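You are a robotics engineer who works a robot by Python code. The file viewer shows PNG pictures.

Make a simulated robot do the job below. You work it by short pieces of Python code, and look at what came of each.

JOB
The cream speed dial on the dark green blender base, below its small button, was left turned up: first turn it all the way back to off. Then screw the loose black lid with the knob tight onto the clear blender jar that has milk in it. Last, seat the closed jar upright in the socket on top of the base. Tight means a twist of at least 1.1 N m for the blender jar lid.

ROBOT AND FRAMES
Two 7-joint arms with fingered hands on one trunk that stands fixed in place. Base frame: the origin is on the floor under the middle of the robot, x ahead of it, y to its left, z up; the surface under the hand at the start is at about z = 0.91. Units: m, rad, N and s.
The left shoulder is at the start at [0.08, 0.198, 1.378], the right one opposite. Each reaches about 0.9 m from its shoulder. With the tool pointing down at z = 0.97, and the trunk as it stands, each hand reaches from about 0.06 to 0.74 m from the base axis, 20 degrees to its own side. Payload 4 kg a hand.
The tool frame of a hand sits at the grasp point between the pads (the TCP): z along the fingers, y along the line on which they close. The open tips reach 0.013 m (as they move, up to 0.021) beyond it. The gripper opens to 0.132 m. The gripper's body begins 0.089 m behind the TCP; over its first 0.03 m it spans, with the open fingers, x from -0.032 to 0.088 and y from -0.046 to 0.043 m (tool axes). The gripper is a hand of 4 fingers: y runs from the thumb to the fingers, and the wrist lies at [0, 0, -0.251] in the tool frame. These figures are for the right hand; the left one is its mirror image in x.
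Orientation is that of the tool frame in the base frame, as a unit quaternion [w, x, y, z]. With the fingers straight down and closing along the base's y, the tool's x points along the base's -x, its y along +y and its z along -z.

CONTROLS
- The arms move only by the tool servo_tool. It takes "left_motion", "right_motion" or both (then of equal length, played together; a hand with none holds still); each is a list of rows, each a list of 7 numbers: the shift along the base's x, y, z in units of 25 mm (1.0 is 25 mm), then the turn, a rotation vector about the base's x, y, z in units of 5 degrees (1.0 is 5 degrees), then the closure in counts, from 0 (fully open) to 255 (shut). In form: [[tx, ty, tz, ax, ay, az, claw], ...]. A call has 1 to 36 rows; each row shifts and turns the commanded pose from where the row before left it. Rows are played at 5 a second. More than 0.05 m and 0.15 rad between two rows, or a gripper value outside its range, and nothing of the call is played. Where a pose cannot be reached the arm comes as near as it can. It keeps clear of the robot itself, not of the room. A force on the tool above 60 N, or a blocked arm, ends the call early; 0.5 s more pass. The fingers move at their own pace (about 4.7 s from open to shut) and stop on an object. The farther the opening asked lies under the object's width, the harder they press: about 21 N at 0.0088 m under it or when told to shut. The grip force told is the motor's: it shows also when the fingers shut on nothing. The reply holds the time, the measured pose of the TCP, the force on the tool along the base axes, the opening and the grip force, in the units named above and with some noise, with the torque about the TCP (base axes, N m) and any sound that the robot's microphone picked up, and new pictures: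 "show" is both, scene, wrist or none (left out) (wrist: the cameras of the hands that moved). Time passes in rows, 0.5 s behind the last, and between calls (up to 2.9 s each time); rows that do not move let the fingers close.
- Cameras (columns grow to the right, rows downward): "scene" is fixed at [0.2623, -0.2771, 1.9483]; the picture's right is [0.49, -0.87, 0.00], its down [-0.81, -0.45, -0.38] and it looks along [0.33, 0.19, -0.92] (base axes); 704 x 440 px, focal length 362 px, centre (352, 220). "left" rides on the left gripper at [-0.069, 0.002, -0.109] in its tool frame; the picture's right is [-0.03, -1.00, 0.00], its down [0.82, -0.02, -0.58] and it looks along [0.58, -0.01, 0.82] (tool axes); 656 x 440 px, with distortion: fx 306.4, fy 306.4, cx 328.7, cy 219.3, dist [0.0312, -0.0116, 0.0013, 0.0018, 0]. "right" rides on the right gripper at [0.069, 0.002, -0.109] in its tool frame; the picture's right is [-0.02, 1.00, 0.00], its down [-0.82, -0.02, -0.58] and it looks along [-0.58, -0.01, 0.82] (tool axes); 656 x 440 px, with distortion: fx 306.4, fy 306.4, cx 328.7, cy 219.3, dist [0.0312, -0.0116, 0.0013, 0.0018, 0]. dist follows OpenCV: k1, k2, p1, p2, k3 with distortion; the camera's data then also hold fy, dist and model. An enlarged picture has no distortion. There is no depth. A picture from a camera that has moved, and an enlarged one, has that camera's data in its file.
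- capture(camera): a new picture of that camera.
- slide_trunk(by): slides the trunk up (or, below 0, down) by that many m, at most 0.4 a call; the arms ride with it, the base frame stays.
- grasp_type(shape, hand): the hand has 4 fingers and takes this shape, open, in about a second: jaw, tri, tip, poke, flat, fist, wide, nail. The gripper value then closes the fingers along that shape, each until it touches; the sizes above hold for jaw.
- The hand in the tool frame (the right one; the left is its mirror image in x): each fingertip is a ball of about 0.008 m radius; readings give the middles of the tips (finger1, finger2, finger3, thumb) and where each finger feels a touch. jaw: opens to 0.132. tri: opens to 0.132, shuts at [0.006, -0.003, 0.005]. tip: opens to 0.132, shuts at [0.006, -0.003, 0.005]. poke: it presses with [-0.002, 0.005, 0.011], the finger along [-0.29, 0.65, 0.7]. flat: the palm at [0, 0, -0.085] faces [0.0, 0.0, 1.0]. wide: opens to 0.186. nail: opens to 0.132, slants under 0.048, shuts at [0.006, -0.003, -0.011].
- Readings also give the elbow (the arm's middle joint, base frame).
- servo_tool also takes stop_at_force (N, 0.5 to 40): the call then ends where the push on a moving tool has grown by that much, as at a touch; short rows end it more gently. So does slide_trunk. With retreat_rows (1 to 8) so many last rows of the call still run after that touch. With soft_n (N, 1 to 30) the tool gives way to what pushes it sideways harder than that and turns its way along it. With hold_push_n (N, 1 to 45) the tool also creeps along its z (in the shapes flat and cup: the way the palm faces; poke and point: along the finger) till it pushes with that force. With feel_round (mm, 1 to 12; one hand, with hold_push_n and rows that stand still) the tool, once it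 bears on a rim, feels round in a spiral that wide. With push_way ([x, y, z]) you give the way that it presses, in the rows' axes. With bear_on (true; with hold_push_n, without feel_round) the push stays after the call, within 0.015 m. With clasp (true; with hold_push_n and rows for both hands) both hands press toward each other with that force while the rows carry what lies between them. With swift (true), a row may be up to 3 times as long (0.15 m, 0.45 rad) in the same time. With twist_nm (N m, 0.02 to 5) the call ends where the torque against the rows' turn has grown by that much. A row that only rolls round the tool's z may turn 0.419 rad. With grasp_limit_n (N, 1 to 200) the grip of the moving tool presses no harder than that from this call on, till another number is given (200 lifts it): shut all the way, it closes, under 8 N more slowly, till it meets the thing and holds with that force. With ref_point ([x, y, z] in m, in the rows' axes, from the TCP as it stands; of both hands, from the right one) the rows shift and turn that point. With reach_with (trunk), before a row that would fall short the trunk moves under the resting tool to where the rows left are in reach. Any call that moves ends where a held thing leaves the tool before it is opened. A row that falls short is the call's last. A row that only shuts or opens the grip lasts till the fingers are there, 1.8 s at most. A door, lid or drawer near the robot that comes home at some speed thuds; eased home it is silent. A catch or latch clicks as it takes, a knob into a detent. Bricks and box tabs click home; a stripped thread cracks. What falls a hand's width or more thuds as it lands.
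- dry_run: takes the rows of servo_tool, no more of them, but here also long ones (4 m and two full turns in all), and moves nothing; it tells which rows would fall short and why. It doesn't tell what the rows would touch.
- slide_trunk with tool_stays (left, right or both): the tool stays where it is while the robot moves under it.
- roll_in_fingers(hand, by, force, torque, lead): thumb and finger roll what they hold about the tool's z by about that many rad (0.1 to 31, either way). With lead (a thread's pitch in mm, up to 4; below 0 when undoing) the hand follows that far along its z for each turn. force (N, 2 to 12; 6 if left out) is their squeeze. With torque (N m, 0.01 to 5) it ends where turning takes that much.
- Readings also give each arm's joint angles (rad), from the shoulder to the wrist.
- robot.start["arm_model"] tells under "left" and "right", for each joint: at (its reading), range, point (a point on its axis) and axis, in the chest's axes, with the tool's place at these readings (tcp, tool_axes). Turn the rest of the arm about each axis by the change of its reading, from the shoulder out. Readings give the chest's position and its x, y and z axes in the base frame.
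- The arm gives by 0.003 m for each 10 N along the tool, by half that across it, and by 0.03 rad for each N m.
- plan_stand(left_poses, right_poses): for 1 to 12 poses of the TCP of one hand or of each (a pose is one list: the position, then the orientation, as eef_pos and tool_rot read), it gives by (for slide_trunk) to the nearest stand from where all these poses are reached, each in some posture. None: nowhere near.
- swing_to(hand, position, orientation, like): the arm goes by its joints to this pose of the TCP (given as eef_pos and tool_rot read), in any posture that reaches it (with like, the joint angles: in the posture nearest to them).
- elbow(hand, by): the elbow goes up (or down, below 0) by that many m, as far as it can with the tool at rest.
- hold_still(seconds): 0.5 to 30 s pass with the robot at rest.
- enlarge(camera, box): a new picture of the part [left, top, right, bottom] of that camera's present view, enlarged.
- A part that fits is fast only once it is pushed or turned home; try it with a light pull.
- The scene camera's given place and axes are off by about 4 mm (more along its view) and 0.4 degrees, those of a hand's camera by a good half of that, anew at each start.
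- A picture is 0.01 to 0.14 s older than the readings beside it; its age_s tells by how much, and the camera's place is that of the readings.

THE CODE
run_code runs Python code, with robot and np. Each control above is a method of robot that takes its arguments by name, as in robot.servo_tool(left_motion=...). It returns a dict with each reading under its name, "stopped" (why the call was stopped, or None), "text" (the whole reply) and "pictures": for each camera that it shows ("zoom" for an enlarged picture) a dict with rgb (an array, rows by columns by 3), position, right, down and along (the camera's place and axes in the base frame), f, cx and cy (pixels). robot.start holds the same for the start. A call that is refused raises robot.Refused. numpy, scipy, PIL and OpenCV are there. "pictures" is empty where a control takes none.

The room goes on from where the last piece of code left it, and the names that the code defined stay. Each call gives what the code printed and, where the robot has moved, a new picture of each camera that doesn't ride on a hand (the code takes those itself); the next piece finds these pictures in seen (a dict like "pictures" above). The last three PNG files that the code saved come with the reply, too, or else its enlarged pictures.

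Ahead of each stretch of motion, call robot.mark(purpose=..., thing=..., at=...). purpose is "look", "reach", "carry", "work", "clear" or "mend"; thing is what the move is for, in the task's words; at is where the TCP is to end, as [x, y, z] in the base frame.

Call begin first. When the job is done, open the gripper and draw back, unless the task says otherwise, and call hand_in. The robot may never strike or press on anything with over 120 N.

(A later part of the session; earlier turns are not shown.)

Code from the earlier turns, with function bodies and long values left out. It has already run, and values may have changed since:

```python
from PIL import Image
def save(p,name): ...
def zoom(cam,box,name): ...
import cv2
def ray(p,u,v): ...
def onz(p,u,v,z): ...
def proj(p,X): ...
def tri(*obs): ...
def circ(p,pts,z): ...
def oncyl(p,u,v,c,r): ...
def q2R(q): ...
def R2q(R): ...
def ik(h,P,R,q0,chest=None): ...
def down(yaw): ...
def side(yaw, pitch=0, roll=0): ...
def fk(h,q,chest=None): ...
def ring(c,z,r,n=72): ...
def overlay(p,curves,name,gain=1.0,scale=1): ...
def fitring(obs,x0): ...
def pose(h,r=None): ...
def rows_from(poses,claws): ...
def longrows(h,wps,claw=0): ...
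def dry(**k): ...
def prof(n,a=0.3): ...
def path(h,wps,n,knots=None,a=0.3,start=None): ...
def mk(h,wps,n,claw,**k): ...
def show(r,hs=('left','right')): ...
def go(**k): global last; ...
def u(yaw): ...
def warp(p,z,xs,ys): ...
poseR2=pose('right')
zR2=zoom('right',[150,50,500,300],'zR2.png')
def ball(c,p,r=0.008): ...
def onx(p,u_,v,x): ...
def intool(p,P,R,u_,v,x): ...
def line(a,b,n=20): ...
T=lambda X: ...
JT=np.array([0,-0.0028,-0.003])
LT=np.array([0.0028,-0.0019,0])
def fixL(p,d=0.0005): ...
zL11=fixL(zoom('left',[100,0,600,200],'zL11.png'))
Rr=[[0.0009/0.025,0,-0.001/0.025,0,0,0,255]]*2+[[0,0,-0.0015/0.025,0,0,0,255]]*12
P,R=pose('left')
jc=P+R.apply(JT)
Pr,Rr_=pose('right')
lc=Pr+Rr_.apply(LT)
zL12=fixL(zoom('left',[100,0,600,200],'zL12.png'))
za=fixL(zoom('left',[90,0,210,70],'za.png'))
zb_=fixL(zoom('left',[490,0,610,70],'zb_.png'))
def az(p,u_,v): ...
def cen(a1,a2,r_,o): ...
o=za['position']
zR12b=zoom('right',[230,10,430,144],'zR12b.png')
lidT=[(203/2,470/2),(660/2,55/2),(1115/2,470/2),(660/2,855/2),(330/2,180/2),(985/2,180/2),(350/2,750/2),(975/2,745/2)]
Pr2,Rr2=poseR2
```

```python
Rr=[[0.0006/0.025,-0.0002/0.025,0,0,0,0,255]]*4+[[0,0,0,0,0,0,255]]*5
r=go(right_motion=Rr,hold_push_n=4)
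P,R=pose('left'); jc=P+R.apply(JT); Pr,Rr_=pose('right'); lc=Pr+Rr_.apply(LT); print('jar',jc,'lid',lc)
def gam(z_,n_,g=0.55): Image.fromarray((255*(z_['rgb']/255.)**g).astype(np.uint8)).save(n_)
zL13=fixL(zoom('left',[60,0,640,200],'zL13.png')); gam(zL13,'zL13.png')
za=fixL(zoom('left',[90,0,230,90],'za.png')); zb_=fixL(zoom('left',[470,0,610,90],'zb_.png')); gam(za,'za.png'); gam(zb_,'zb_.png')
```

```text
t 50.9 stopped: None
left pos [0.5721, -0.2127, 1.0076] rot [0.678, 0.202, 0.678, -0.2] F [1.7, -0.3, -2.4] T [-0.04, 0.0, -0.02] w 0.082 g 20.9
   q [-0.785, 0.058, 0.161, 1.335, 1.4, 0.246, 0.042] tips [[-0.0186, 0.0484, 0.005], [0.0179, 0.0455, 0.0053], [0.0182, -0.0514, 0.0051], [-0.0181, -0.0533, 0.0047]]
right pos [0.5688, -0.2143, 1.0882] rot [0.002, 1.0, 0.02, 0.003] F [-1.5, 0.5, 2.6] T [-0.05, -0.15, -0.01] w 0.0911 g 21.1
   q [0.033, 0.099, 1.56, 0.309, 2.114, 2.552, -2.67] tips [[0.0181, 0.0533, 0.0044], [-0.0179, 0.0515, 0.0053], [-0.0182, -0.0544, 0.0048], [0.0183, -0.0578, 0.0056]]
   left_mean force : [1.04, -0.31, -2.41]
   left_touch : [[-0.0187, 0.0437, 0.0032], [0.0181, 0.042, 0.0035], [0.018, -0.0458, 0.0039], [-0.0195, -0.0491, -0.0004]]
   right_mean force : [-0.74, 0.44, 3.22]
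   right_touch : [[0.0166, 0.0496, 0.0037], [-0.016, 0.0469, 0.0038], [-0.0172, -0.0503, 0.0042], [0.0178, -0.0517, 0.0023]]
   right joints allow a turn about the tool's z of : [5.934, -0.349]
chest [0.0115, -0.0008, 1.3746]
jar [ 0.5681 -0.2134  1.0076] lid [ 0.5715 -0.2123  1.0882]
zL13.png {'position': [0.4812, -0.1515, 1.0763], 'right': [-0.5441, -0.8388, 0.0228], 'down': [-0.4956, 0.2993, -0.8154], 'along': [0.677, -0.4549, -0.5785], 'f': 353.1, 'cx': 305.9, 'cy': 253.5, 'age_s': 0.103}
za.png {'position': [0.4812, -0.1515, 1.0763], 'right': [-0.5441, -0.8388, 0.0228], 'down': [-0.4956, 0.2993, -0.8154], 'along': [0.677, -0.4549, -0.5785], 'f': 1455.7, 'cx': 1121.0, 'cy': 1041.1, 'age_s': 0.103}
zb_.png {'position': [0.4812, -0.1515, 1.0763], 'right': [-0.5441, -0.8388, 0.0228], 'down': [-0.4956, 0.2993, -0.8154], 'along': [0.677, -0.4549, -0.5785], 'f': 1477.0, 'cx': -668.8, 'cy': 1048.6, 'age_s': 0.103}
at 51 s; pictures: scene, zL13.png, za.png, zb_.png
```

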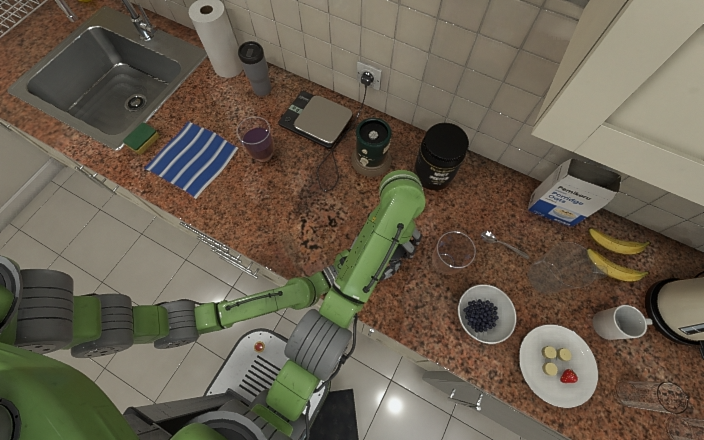

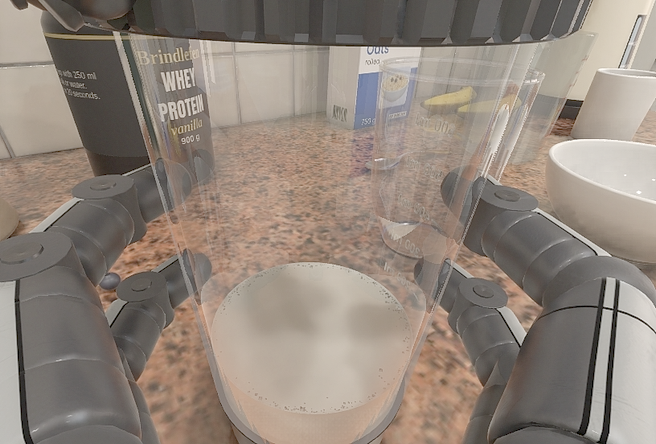

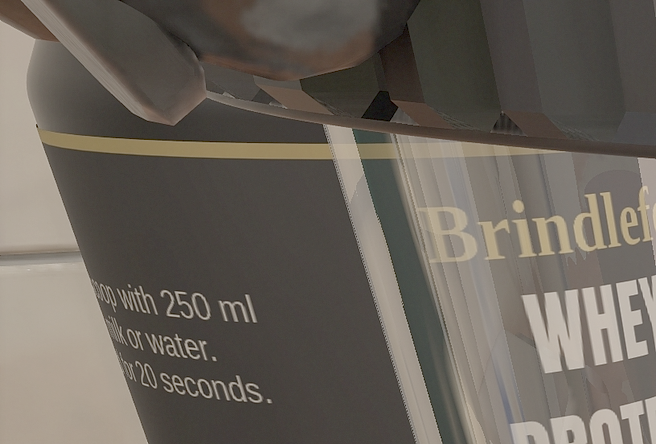

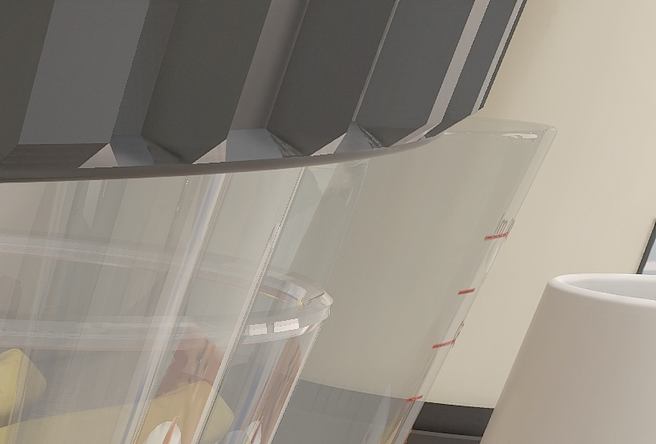

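```python
o=za['position']
print('lid bottom',cen(az(za,203,96),az(zb_,440,130),0.0527,o))
for nm,p,u_,v,dd in [('left',za,203,96,0.09),('right',zb_,440,130,0.09),('near',zL13,330,45,0.052)]:
    o_,d=ray(p,u_,v); print(nm,o_[2]+d[2]/np.linalg.norm(d[:2])*dd)
zR13=zoom('right',[150,50,500,300],'zR13.png')
overlay(zR13,[ring(jc,1.0905,0.0524,120),ring(jc,0.9642,0.0418,120)],'o6.png',2,2)
zj13=zoom('scene',[365,225,435,269],'zj13.png'); gam(zj13,'zj13.png',0.7)
```

```text
lid bottom (np.float64(-35.354097021457726), np.float64(30.233347839173213), np.float64(0.10466256953282785), array([ 0.5668, -0.2116]))
left 1.0720475242741165
right 1.072789435187452
near 1.072006885814376
zR13.png {'position': [0.6369, -0.2134, 1.1973], 'right': [0.0136, -0.9999, 0.0026], 'down': [-0.8207, -0.0097, 0.5712], 'along': [-0.5712, -0.01, -0.8207], 'f': 546.8, 'cx': 335.3, 'cy': 300.1, 'age_s': 0.089}
zj13.png {'position': [0.2623, -0.2771, 1.9483], 'right': [0.4857, -0.8741, 0.0], 'down': [-0.808, -0.449, -0.3815], 'along': [0.3335, 0.1853, -0.9244], 'f': 3623.8, 'cx': -128.0, 'cy': -50.0, 'age_s': 0.1}
at 51 s; pictures: zR13.png, o6.png, zj13.png
```

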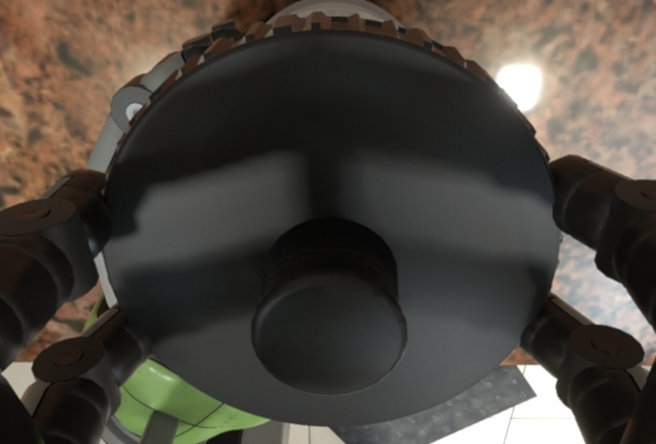

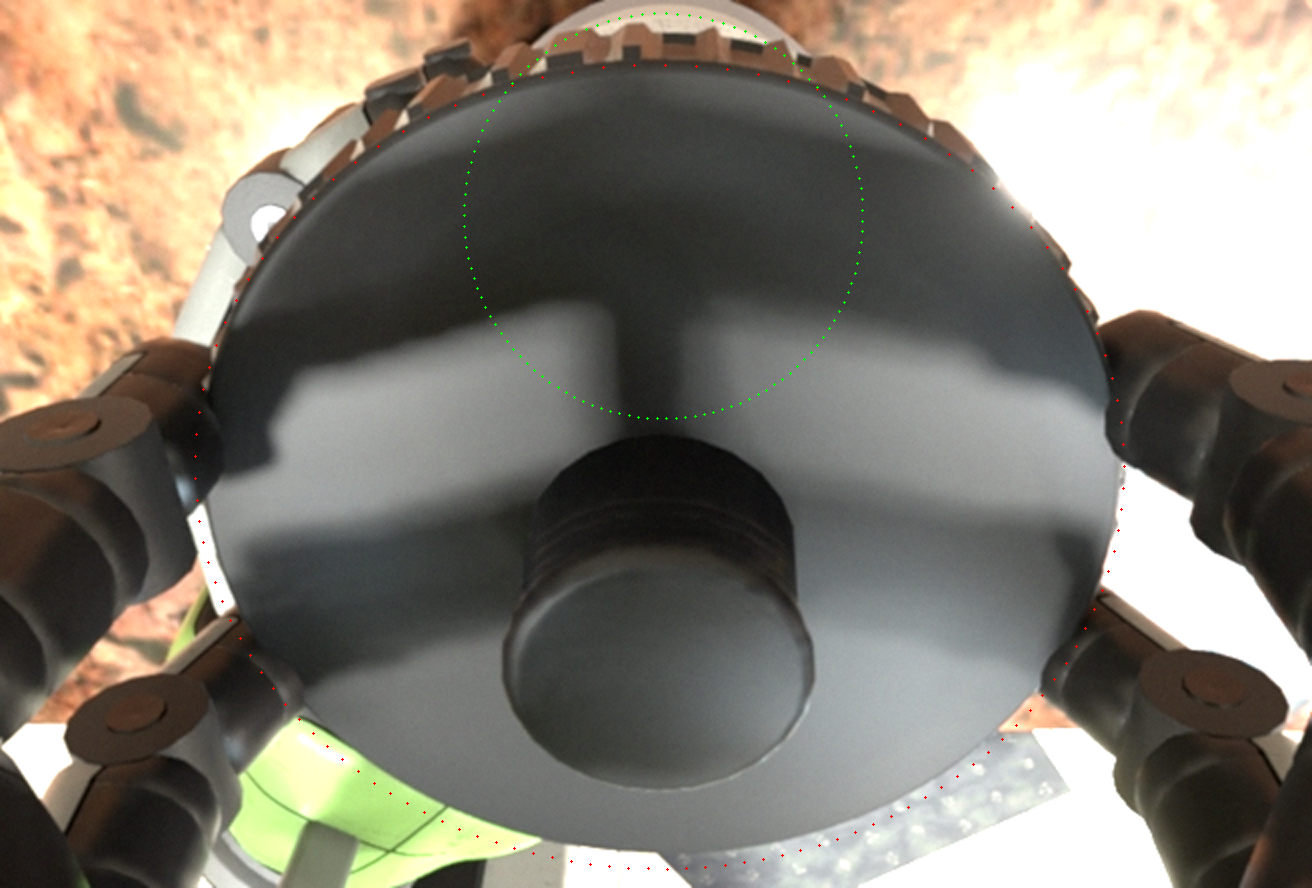

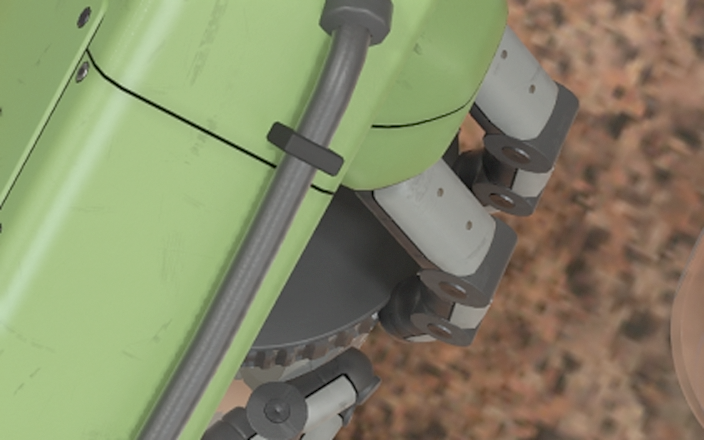

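```python
Rr=[[0.00038/0.025,-0.00014/0.025,0,0,0,0,255]]*4+[[0,0,0,0,0,0,255]]*5
r=go(right_motion=Rr,hold_push_n=4)
P,R=pose('left'); jc=P+R.apply(JT); Pr,Rr_=pose('right'); lc=Pr+Rr_.apply(LT); print('jar',jc,'lid',lc,'tilt',Rr_.apply([0,0,1]))
zL13=fixL(zoom('left',[60,0,640,200],'zL13.png')); gam(zL13,'zL13.png')
za=fixL(zoom('left',[90,0,230,90],'za.png')); zb_=fixL(zoom('left',[470,0,610,90],'zb_.png')); gam(za,'za.png'); gam(zb_,'zb_.png')
```

```text
t 53.2 stopped: None
left pos [0.5722, -0.2128, 1.0076] rot [0.678, 0.201, 0.678, -0.2] F [1.6, 0.3, -3.5] T [-0.11, 0.04, 0.01] w 0.082 g 20.7
   q [-0.787, 0.058, 0.159, 1.337, 1.398, 0.246, 0.045] tips [[-0.0186, 0.0484, 0.005], [0.0173, 0.0468, 0.0055], [0.0182, -0.0514, 0.0051], [-0.0187, -0.0531, 0.0049]]
right pos [0.5698, -0.215, 1.0778] rot [-0.002, 1.0, 0.02, 0.0] F [-1.3, 0.2, 0.4] T [0.16, 0.02, 0.0] w 0.0912 g 20.8
   q [0.037, 0.094, 1.532, 0.328, 2.135, 2.532, -2.658] tips [[0.0181, 0.0533, 0.0044], [-0.0179, 0.0515, 0.0053], [-0.0182, -0.0544, 0.0048], [0.0183, -0.0578, 0.0056]]
   left_mean force : [0.54, -0.07, -2.31]
   left_touch : [[-0.0191, 0.0441, 0.0036], [0.0181, 0.0423, 0.0044], [0.0183, -0.0459, 0.0033], [-0.0195, -0.0494, -0.0009]]
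   right_mean force : [-0.6, 0.13, -0.43]
   right_touch : [[0.0171, 0.0491, 0.0039], [-0.0162, 0.0476, 0.004], [-0.017, -0.051, 0.0048], [0.0173, -0.0517, 0.002]]
   right joints allow a turn about the tool's z of : [5.934, -0.524]
chest [0.0119, -0.0011, 1.3746]
jar [ 0.5682 -0.2135  1.0076] lid [ 0.5725 -0.213   1.0778] tilt [-0.0001  0.004  -1.    ]
zL13.png {'position': [0.4813, -0.1515, 1.0763], 'right': [-0.5441, -0.8387, 0.024], 'down': [-0.4958, 0.2983, -0.8156], 'along': [0.6768, -0.4557, -0.5781], 'f': 353.1, 'cx': 305.9, 'cy': 253.5, 'age_s': 0.11}
za.png {'position': [0.4813, -0.1515, 1.0763], 'right': [-0.5441, -0.8387, 0.024], 'down': [-0.4958, 0.2983, -0.8156], 'along': [0.6768, -0.4557, -0.5781], 'f': 1455.7, 'cx': 1121.0, 'cy': 1041.1, 'age_s': 0.11}
zb_.png {'position': [0.4813, -0.1515, 1.0763], 'right': [-0.5441, -0.8387, 0.024], 'down': [-0.4958, 0.2983, -0.8156], 'along': [0.6768, -0.4557, -0.5781], 'f': 1477.0, 'cx': -668.8, 'cy': 1048.6, 'age_s': 0.11}
at 53 s; pictures: scene, zL13.png, za.png, zb_.png
```

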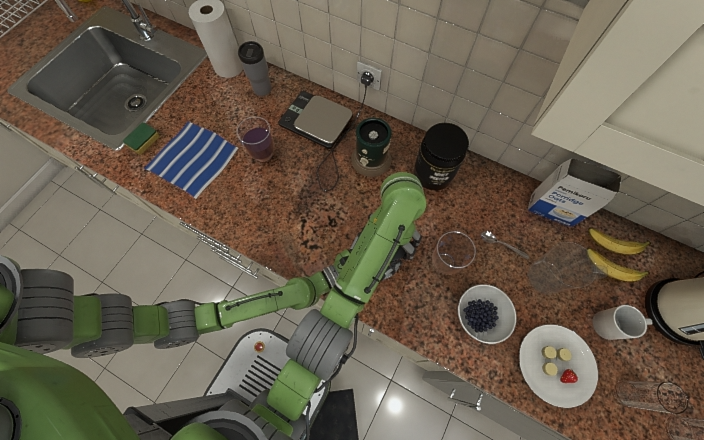

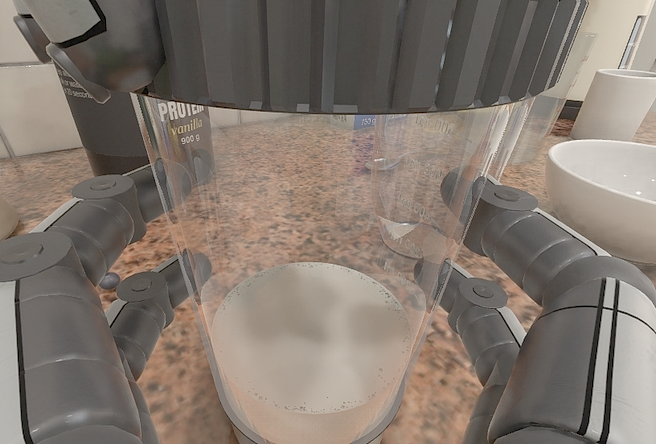

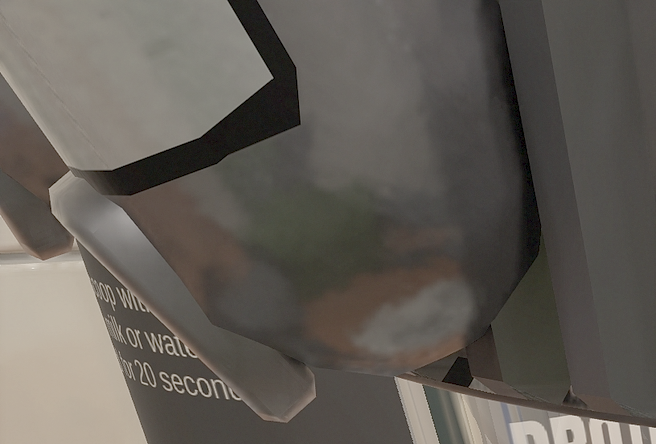

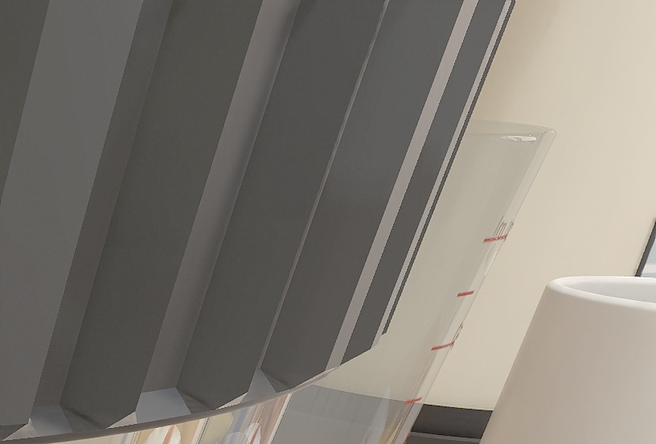

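```python
LT=np.array([0.0008,-0.0019,0])
Pr,Rr_=pose('right')
robot.mark(purpose='work',thing='black lid with the knob',at=[0.569,-0.2135,1.075])
def yaw_of(R): 
    x=R.apply([0,1,0]); return np.degrees(np.arctan2(-x[0],x[1]))
y0=yaw_of(Rr_)
rows=[[0,0,0,0,0,-s/5,255] for s in [1,3,6]+[8]*25+[5,2]]
r=go(right_motion=rows,hold_push_n=6,twist_nm=0.45,ref_point=Rr_.apply(LT).tolist())
Pr,Rr_=pose('right'); print('turned',(y0-yaw_of(Rr_))%360,'lid',Pr+Rr_.apply(LT))
zL14=fixL(zoom('left',[60,0,640,300],'zL14.png')); gam(zL14,'zL14.png')
save(robot.capture(camera='right')['pictures']['right'],'r14.png')
```

```text
t 56.9 stopped: stopped in row 17 (right hand): the torque grew by the amount asked; the commanded pose is now the measured one
left pos [0.5724, -0.2125, 1.0076] rot [0.677, 0.203, 0.678, -0.201] F [0.2, 0.2, -2.8] T [0.04, -0.01, 0.29] w 0.0814 g 21.6
   q [-0.784, 0.051, 0.169, 1.335, 1.41, 0.237, 0.037] tips [[-0.0186, 0.0484, 0.005], [0.0173, 0.0468, 0.0055], [0.0182, -0.0514, 0.0051], [-0.0181, -0.0535, 0.0054]]
right pos [0.5696, -0.2116, 1.0772] rot [0.0, -0.64, 0.768, -0.001] F [0.3, 1.2, -0.1] T [0.05, -0.04, -0.3] w 0.0909 g 21.1
   q [0.028, 0.126, 1.295, 0.649, 1.848, 2.854, -1.136] tips [[0.0181, 0.0533, 0.0044], [-0.0179, 0.0515, 0.0053], [-0.0182, -0.0544, 0.0048], [0.0188, -0.0559, 0.0058]]
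   left_touch : [[-0.0183, 0.0444, 0.0036], [0.0176, 0.0413, 0.0038], [0.0177, -0.0464, 0.0039], [-0.0187, -0.049, -0.0003]]
   right_touch : [[0.0173, 0.0491, 0.0036], [-0.0154, 0.0485, 0.0037], [-0.0173, -0.051, 0.0033], [0.0185, -0.0522, 0.0021]]
   right joints allow a turn about the tool's z of : [4.014, -2.269]
   stopped in row 17 (right hand) : the torque grew by the amount asked; the commanded pose is now the measured one
chest [0.0133, -0.0014, 1.3744]
turned 102.680336262857 lid [ 0.5713 -0.2127  1.0772]
zL14.png {'position': [0.4819, -0.1507, 1.0766], 'right': [-0.5468, -0.8369, 0.0226], 'down': [-0.4949, 0.3012, -0.8151], 'along': [0.6753, -0.4569, -0.5788], 'f': 353.1, 'cx': 305.9, 'cy': 253.5, 'age_s': 0.099}
at 57 s; pictures: scene, zL14.png, r14.png
```

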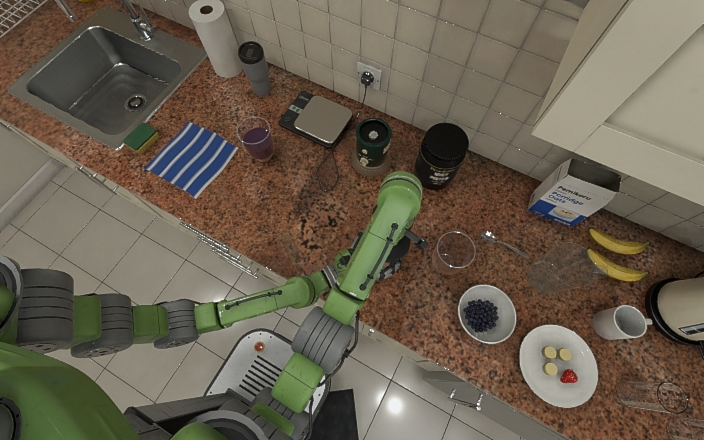

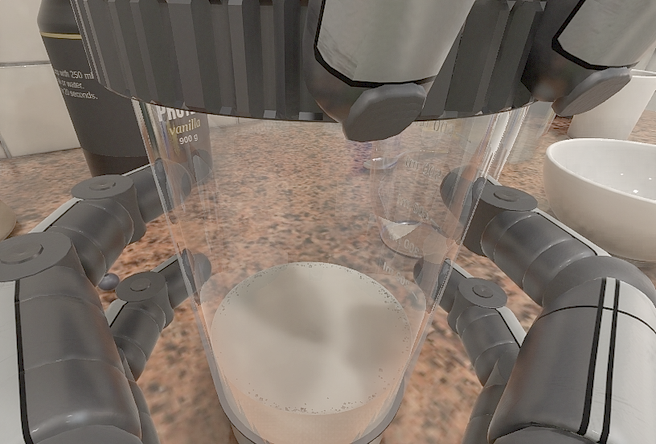

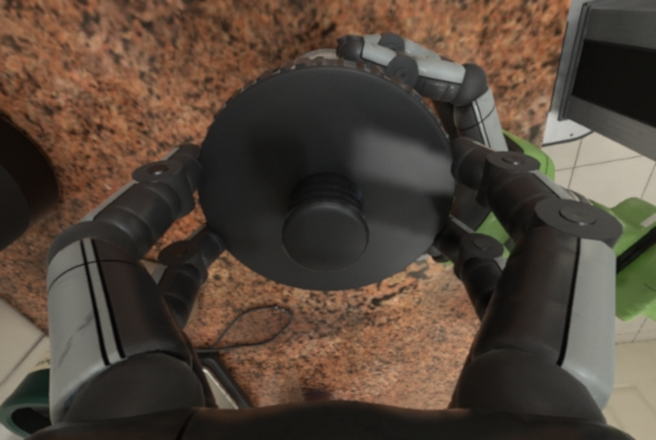

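```python
zR14=zoom('right',[150,50,500,300],'zR14.png')
A=np.stack([cv2.cvtColor(zR2['rgb'],cv2.COLOR_RGB2GRAY),cv2.cvtColor(zR14['rgb'],cv2.COLOR_RGB2GRAY),cv2.cvtColor(zR14['rgb'],cv2.COLOR_RGB2GRAY)],2)
Image.fromarray((255*(cv2.resize(A,None,fx=2,fy=2)/255.)**0.6).astype(np.uint8)).save('cmp.png')
P,R=pose('left'); jc=P+R.apply(JT)
overlay(zL14,[ring((0.5685,-0.2128),1.0608,0.0527,180)],'o7.png',2.2,2)
overlay(zL13,[ring((0.5683,-0.2133),1.0616,0.0527,180)],'o8.png',2.2,2)
```

```text
zR14.png {'position': [0.5552, -0.2786, 1.1875], 'right': [-0.9788, 0.2049, -0.003], 'down': [0.1659, 0.801, 0.5753], 'along': [0.1202, 0.5625, -0.8181], 'f': 546.8, 'cx': 335.3, 'cy': 300.1, 'age_s': 0.086}
at 57 s; pictures: cmp.png, o7.png, o8.png
```

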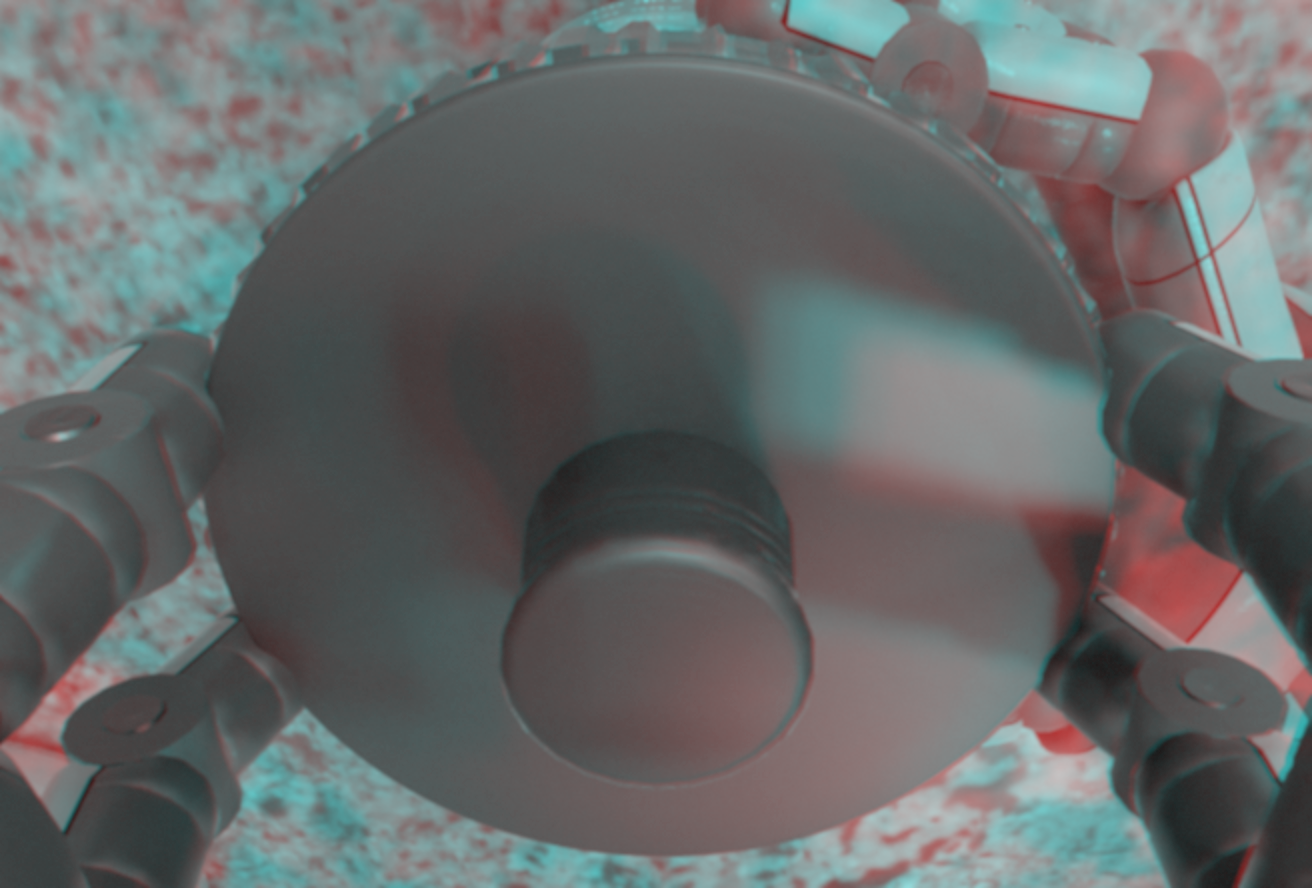

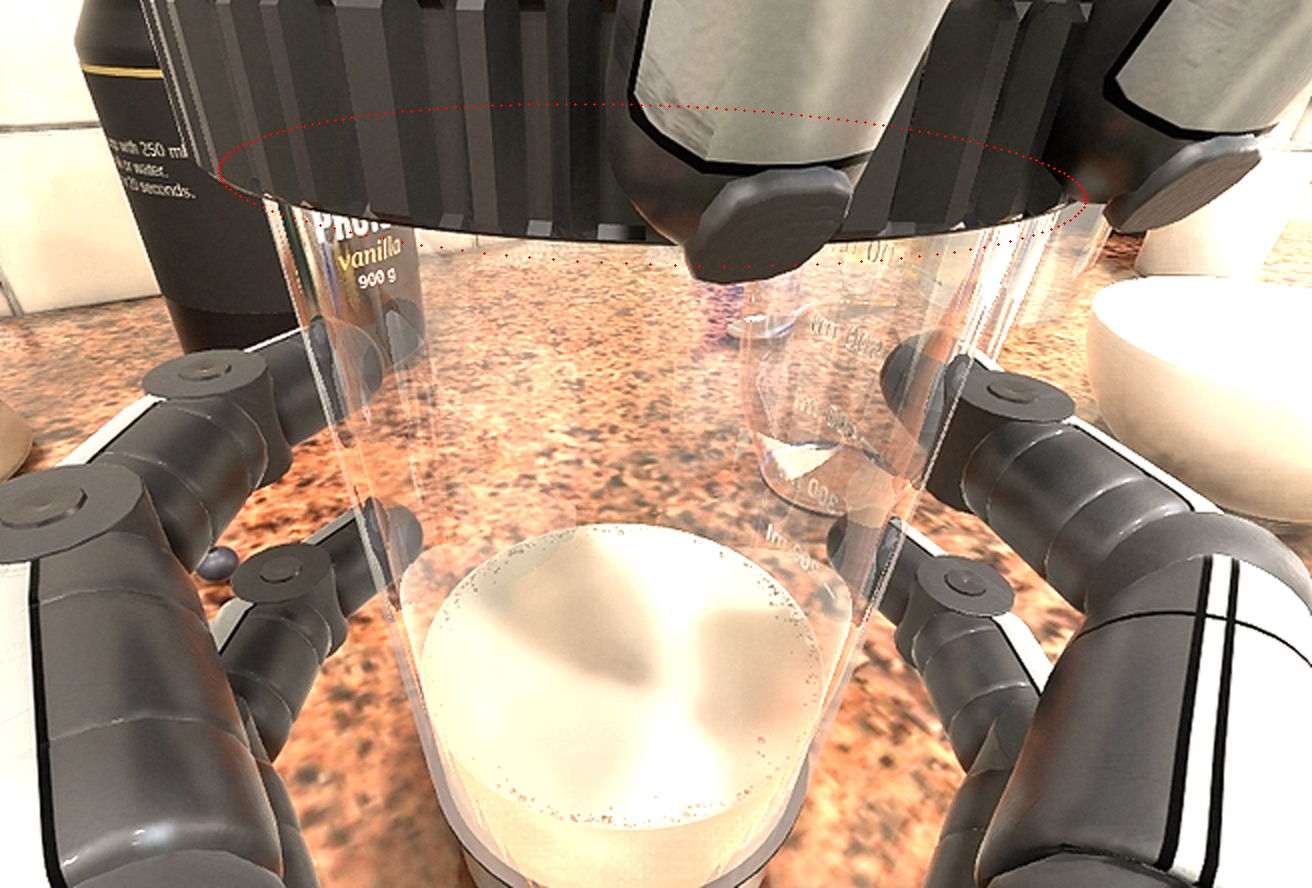

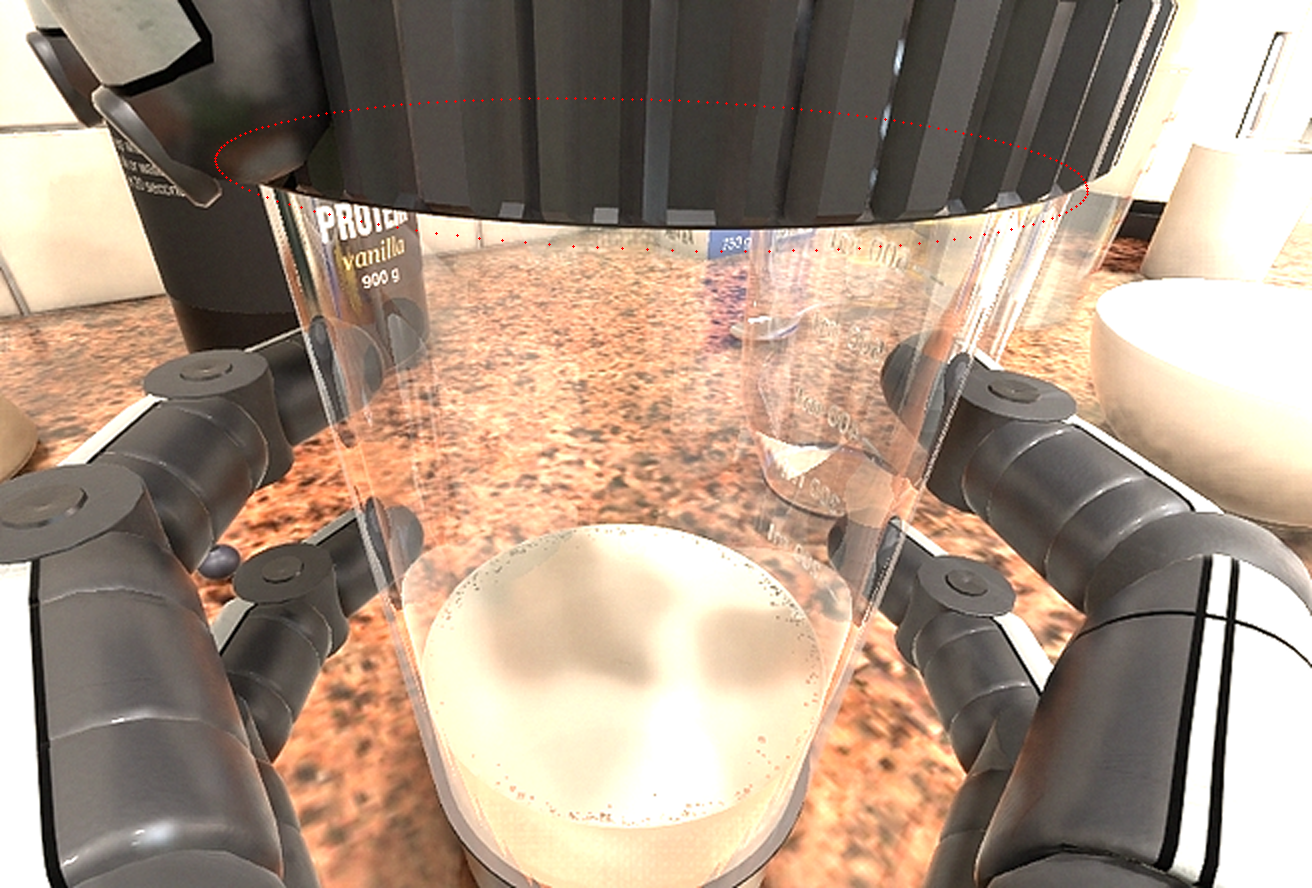

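```python
def screw(steps,twist,push=6):
    Pr,Rr_=pose('right')
    rows=[[0,0,0,0,0,-s/5,255] for s in steps]
    r=go(right_motion=rows,hold_push_n=push,twist_nm=twist,ref_point=Rr_.apply(LT).tolist())
    Pr,Rr_=pose('right'); print('turned',(y0-yaw_of(Rr_))%360,'lid',Pr+Rr_.apply(LT))
    return r
r=screw([2,4]+[5]*16+[3],1.25)
zL15=fixL(zoom('left',[60,0,640,300],'zL15.png')); gam(zL15,'zL15.png')
zR15=zoom('right',[150,50,500,300],'zR15.png'); gam(zR15,'zR15.png')
```

```text
t 59.3 stopped: stopped in row 6 (right hand): the torque grew by the amount asked; the commanded pose is now the measured one
left pos [0.5715, -0.2141, 1.0082] rot [0.67, 0.22, 0.674, -0.219] F [0.6, 1.5, -4.2] T [0.01, 0.04, -0.12] w 0.0819 g 21.0
   q [-0.754, 0.04, 0.182, 1.34, 1.436, 0.143, 0.058] tips [[-0.018, 0.0487, 0.005], [0.0178, 0.0469, 0.0059], [0.0188, -0.0496, 0.0047], [-0.0175, -0.0521, 0.0045]]
right pos [0.57, -0.2117, 1.077] rot [0.0, -0.527, 0.85, -0.003] F [-0.2, -1.2, 0.5] T [-0.01, -0.04, 0.08] w 0.0909 g 21.5
   q [0.028, 0.127, 1.283, 0.665, 1.827, 2.875, -0.878] tips [[0.0181, 0.0533, 0.0044], [-0.0179, 0.0515, 0.0053], [-0.0182, -0.0544, 0.0048], [0.0192, -0.0567, 0.0062]]
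   left_touch : [[-0.0187, 0.0444, 0.0042], [0.0179, 0.0416, 0.0052], [0.0185, -0.0469, 0.0043], [-0.0185, -0.0488, -0.0012]]
   right_touch : [[0.0172, 0.0492, 0.0041], [-0.0167, 0.0481, 0.0034], [-0.0153, -0.051, 0.0044], [0.0167, -0.0519, 0.0016]]
   right joints allow a turn about the tool's z of : [3.84, -2.443]
   stopped in row 6 (right hand) : the torque grew by the amount asked; the commanded pose is now the measured one
chest [0.0137, -0.0013, 1.3744]
turned 118.69324741586072 lid [ 0.5713 -0.2133  1.077 ]
zL15.png {'position': [0.4838, -0.1478, 1.0777], 'right': [-0.5885, -0.808, 0.0264], 'down': [-0.4835, 0.3256, -0.8126], 'along': [0.648, -0.491, -0.5823], 'f': 353.1, 'cx': 305.9, 'cy': 253.5, 'age_s': 0.087}
zR15.png {'position': [0.5384, -0.2722, 1.1861], 'right': [-0.8846, 0.4663, -0.003], 'down': [0.38, 0.7245, 0.5751], 'along': [0.2704, 0.5076, -0.818], 'f': 546.8, 'cx': 335.3, 'cy': 300.1, 'age_s': 0.107}
at 59 s; pictures: scene, zL15.png, zR15.png
```

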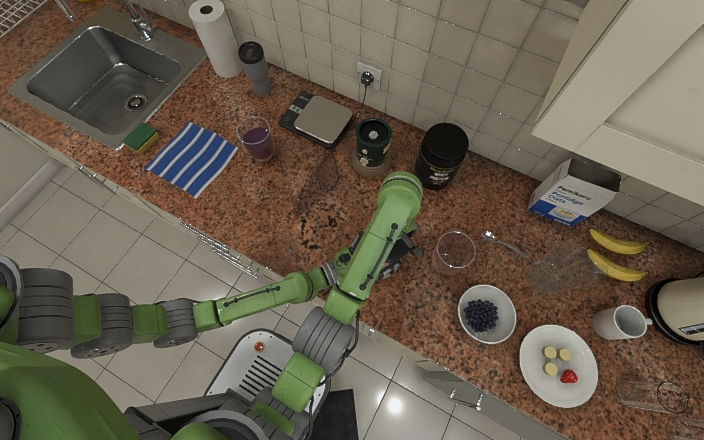

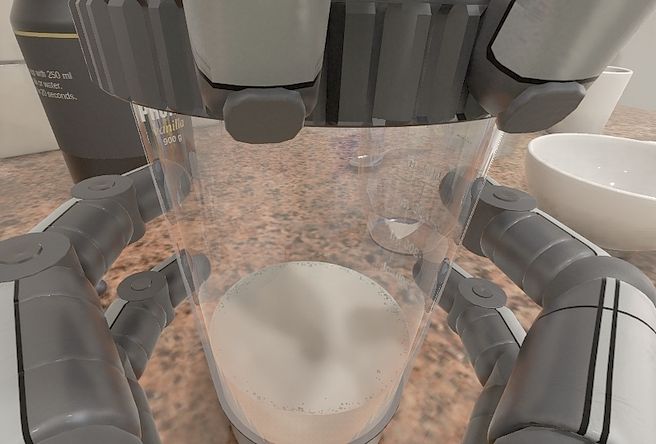

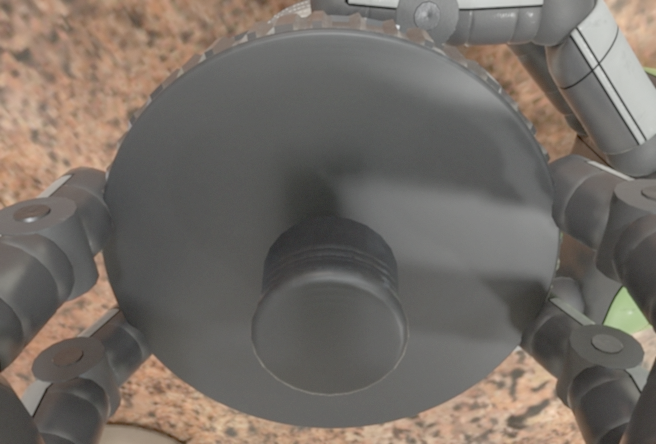

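```python
zM0=fixL(zoom('left',[380,60,560,260],'zM0.png')); gam(zM0,'zM0.png',0.7)
r=screw([1.5]*4+[1]*3+[0,0],1.7,push=5)
for i in range(4):
    tq=(r['right_wrist_torque'][2]-r['left_wrist_torque'][2])/2
    print('held twist',tq)
    if r['stopped'] or tq>1.42 or 'heard' in r: break
    r=screw([1]*(3 if tq<1.1 else 2)+[0],max(0.25,1.85-tq),push=5)
zM1=fixL(zoom('left',[380,60,560,260],'zM1.png')); gam(zM1,'zM1.png',0.7)
zL16=fixL(zoom('left',[60,0,640,300],'zL16.png')); gam(zL16,'zL16.png')
```

```text
zM0.png {'position': [0.4838, -0.1478, 1.0777], 'right': [-0.5885, -0.808, 0.0264], 'down': [-0.4835, 0.3256, -0.8126], 'along': [0.648, -0.491, -0.5823], 'f': 683.9, 'cx': 17.7, 'cy': 353.1, 'age_s': 0.087}
t 62.4 stopped: None
left pos [0.5711, -0.2141, 1.0076] rot [0.666, 0.23, 0.671, -0.23] F [3.6, 4.1, -6.1] T [-0.07, 0.08, -1.24] w 0.082 g 21.2
   q [-0.733, 0.042, 0.171, 1.349, 1.443, 0.082, 0.084] tips [[-0.018, 0.0487, 0.005], [0.0178, 0.0469, 0.0059], [0.0188, -0.0496, 0.0047], [-0.0175, -0.0521, 0.0045]]
right pos [0.5697, -0.2115, 1.0768] rot [0.0, -0.475, 0.88, -0.001] F [-3.3, -3.6, 5.0] T [-0.01, 0.12, 1.28] w 0.0909 g 20.6
   q [0.028, 0.134, 1.271, 0.67, 1.82, 2.885, -0.766] tips [[0.0181, 0.0533, 0.0044], [-0.0182, 0.0532, 0.0055], [-0.0182, -0.0544, 0.0048], [0.018, -0.0569, 0.0063]]
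   left_mean force : [3.93, 3.7, -5.59]
   left_touch : [[-0.0196, 0.045, 0.0044], [0.0186, 0.042, 0.0038], [0.0184, -0.0451, 0.0044], [-0.0191, -0.0483, -0.0024]]
   right_mean force : [-4.56, -2.6, 5.23]
   right_touch : [[0.017, 0.0492, 0.0039], [-0.0161, 0.0477, 0.0041], [-0.0166, -0.0505, 0.0041], [0.0177, -0.0527, 0.0009]]
   right joints allow a turn about the tool's z of : [3.665, -2.618]
chest [0.0119, -0.0014, 1.3754]
turned 125.5735600472189 lid [ 0.5708 -0.2132  1.0768]
held twist 1.26
t 63.3 stopped: None
left pos [0.5709, -0.2141, 1.0076] rot [0.666, 0.232, 0.67, -0.231] F [4.0, 3.7, -5.5] T [-0.08, 0.09, -1.35] w 0.0824 g 21.2
   q [-0.731, 0.042, 0.171, 1.351, 1.443, 0.077, 0.087] tips [[-0.018, 0.0487, 0.005], [0.0178, 0.0469, 0.0059], [0.0188, -0.0496, 0.0047], [-0.0175, -0.0521, 0.0045]]
right pos [0.5697, -0.2114, 1.0768] rot [-0.001, -0.462, 0.887, -0.001] F [-4.3, -2.4, 5.4] T [-0.03, 0.08, 1.37] w 0.0909 g 21.0
   q [0.028, 0.136, 1.272, 0.665, 1.82, 2.883, -0.735] tips [[0.0181, 0.0533, 0.0044], [-0.0186, 0.052, 0.005], [-0.0182, -0.0544, 0.0048], [0.018, -0.0569, 0.0063]]
   left_touch : [[-0.019, 0.0449, 0.0044], [0.0177, 0.0434, 0.0037], [0.0179, -0.0447, 0.0039], [-0.019, -0.0472, -0.0022]]
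   right_touch : [[0.0167, 0.0492, 0.0035], [-0.0161, 0.0469, 0.0037], [-0.0156, -0.0504, 0.0035], [0.0171, -0.0517, 0.0007]]
   right joints allow a turn about the tool's z of : [3.665, -2.793]
chest [0.012, -0.0013, 1.3754]
turned 127.26534679261255 lid [ 0.5708 -0.2131  1.0768]
held twist 1.36
t 64.1 stopped: None
left pos [0.5707, -0.2144, 1.0077] rot [0.664, 0.234, 0.67, -0.233] F [3.9, 3.8, -6.7] T [-0.08, 0.16, -1.64] w 0.0823 g 20.9
   q [-0.726, 0.04, 0.171, 1.353, 1.447, 0.061, 0.091] tips [[-0.0166, 0.051, 0.0044], [0.018, 0.048, 0.0063], [0.0186, -0.049, 0.0052], [-0.0186, -0.0503, 0.0052]]
right pos [0.5696, -0.2112, 1.0768] rot [-0.002, -0.451, 0.892, -0.001] F [-4.9, -2.6, 5.0] T [0.03, 0.11, 1.62] w 0.0909 g 20.8
   q [0.026, 0.136, 1.276, 0.658, 1.82, 2.882, -0.709] tips [[0.0181, 0.0533, 0.0044], [-0.0186, 0.052, 0.005], [-0.0182, -0.0544, 0.0048], [0.018, -0.0569, 0.0063]]
   left_touch : [[-0.0195, 0.0449, 0.0039], [0.0183, 0.0429, 0.0037], [0.0176, -0.0447, 0.0042], [-0.0184, -0.0467, -0.0023]]
   right_touch : [[0.0169, 0.0487, 0.004], [-0.0161, 0.0482, 0.0031], [-0.0157, -0.0513, 0.0037], [0.0175, -0.0523, 0.0004]]
   right joints allow a turn about the tool's z of : [3.491, -2.793]
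chest [0.0119, -0.0013, 1.3754]
turned 128.64872455881803 lid [ 0.5707 -0.213   1.0768]
held twist 1.63
zM1.png {'position': [0.4863, -0.1438, 1.0761], 'right': [-0.6242, -0.7808, 0.0263], 'down': [-0.4697, 0.3483, -0.8112], 'along': [0.6242, -0.5187, -0.5842], 'f': 683.9, 'cx': 17.7, 'cy': 353.1, 'age_s': 0.103}
zL16.png {'position': [0.4863, -0.1438, 1.0761], 'right': [-0.6242, -0.7808, 0.0263], 'down': [-0.4697, 0.3483, -0.8112], 'along': [0.6242, -0.5187, -0.5842], 'f': 353.1, 'cx': 305.9, 'cy': 253.5, 'age_s': 0.103}
at 64 s; pictures: scene, zM0.png, zM1.png, zL16.png
```

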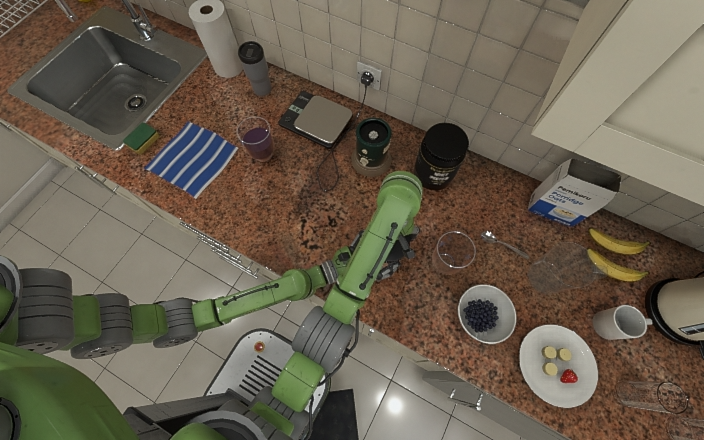

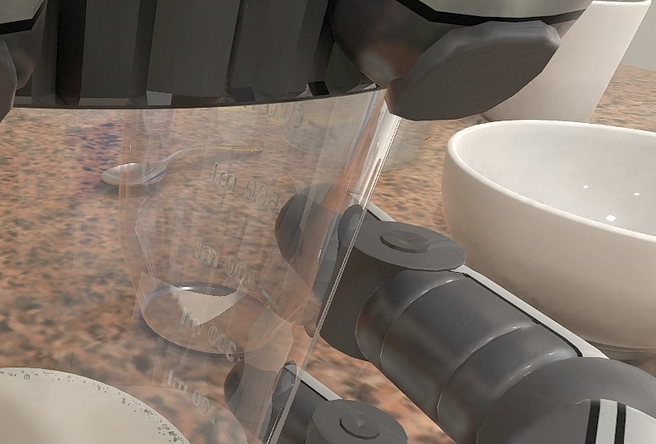

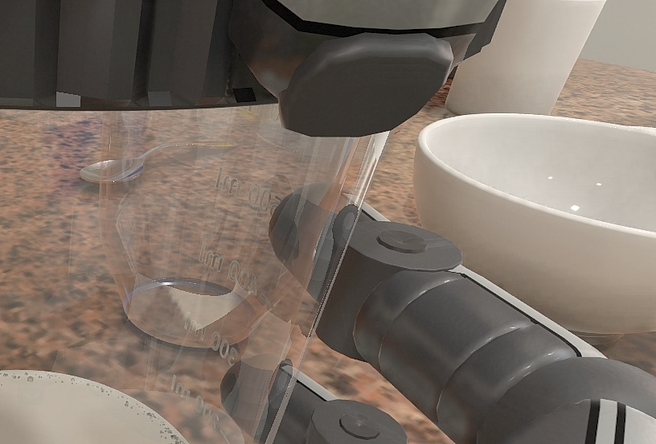

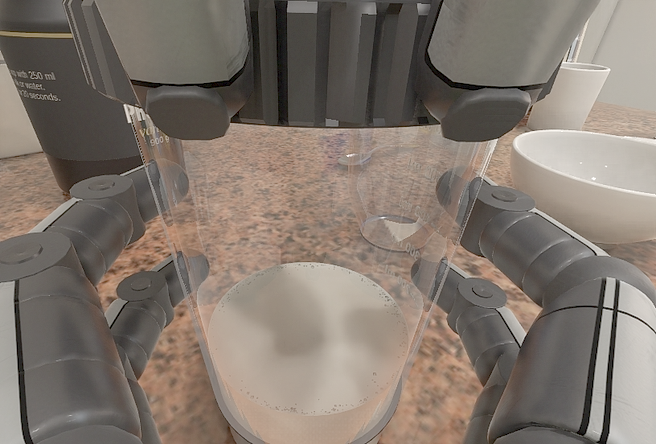

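```python
Pr,Rr_=pose('right')
r=go(right_motion=[[0,0,0.0012/0.025,0,0,0.6/5,255]]*5+[[0,0,0,0,0,0,255]]*2,stop_at_force=16,ref_point=Rr_.apply(LT).tolist())
zL17=fixL(zoom('left',[60,0,640,300],'zL17.png')); gam(zL17,'zL17.png')
zM2=fixL(zoom('left',[380,60,560,260],'zM2.png')); gam(zM2,'zM2.png',0.7)
```

```text
t 65.7 stopped: None
left pos [0.5714, -0.2137, 1.0093] rot [0.667, 0.229, 0.671, -0.229] F [1.7, 1.9, -0.3] T [-0.07, 0.11, -1.13] w 0.082 g 20.9
   q [-0.737, 0.051, 0.154, 1.36, 1.426, 0.091, 0.098] tips [[-0.0176, 0.0489, 0.0049], [0.018, 0.048, 0.0063], [0.0186, -0.049, 0.0052], [-0.0186, -0.0503, 0.0052]]
right pos [0.5704, -0.2126, 1.0793] rot [0.0, -0.463, 0.886, -0.001] F [-1.0, -2.2, -4.3] T [-0.08, 0.0, 1.16] w 0.091 g 21.0
   q [0.028, 0.11, 1.368, 0.559, 1.957, 2.738, -0.606] tips [[0.0181, 0.0533, 0.0044], [-0.0186, 0.052, 0.005], [-0.0182, -0.0544, 0.0048], [0.018, -0.0569, 0.0063]]
   left_mean force : [1.0, 2.22, -0.65]
   left_touch : [[-0.0194, 0.0452, 0.004], [0.0182, 0.0436, 0.0037], [0.0178, -0.0449, 0.0039], [-0.019, -0.0469, -0.003]]
   right_mean force : [-0.62, -1.93, -4.06]
   right_touch : [[0.0165, 0.0497, 0.0034], [-0.0161, 0.0472, 0.0037], [-0.0163, -0.0508, 0.0043], [0.0172, -0.0517, 0.0009]]
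   right joints allow a turn about the tool's z of : [3.665, -2.618]
chest [0.0122, -0.0006, 1.3771]
zL17.png {'position': [0.486, -0.1455, 1.0783], 'right': [-0.6121, -0.7903, 0.0268], 'down': [-0.4736, 0.3393, -0.8128], 'along': [0.6332, -0.5103, -0.5819], 'f': 353.1, 'cx': 305.9, 'cy': 253.5, 'age_s': 0.108}
zM2.png {'position': [0.486, -0.1455, 1.0783], 'right': [-0.6121, -0.7903, 0.0268], 'down': [-0.4736, 0.3393, -0.8128], 'along': [0.6332, -0.5103, -0.5819], 'f': 683.9, 'cx': 17.7, 'cy': 353.1, 'age_s': 0.108}
at 66 s; pictures: scene, zL17.png, zM2.png
```

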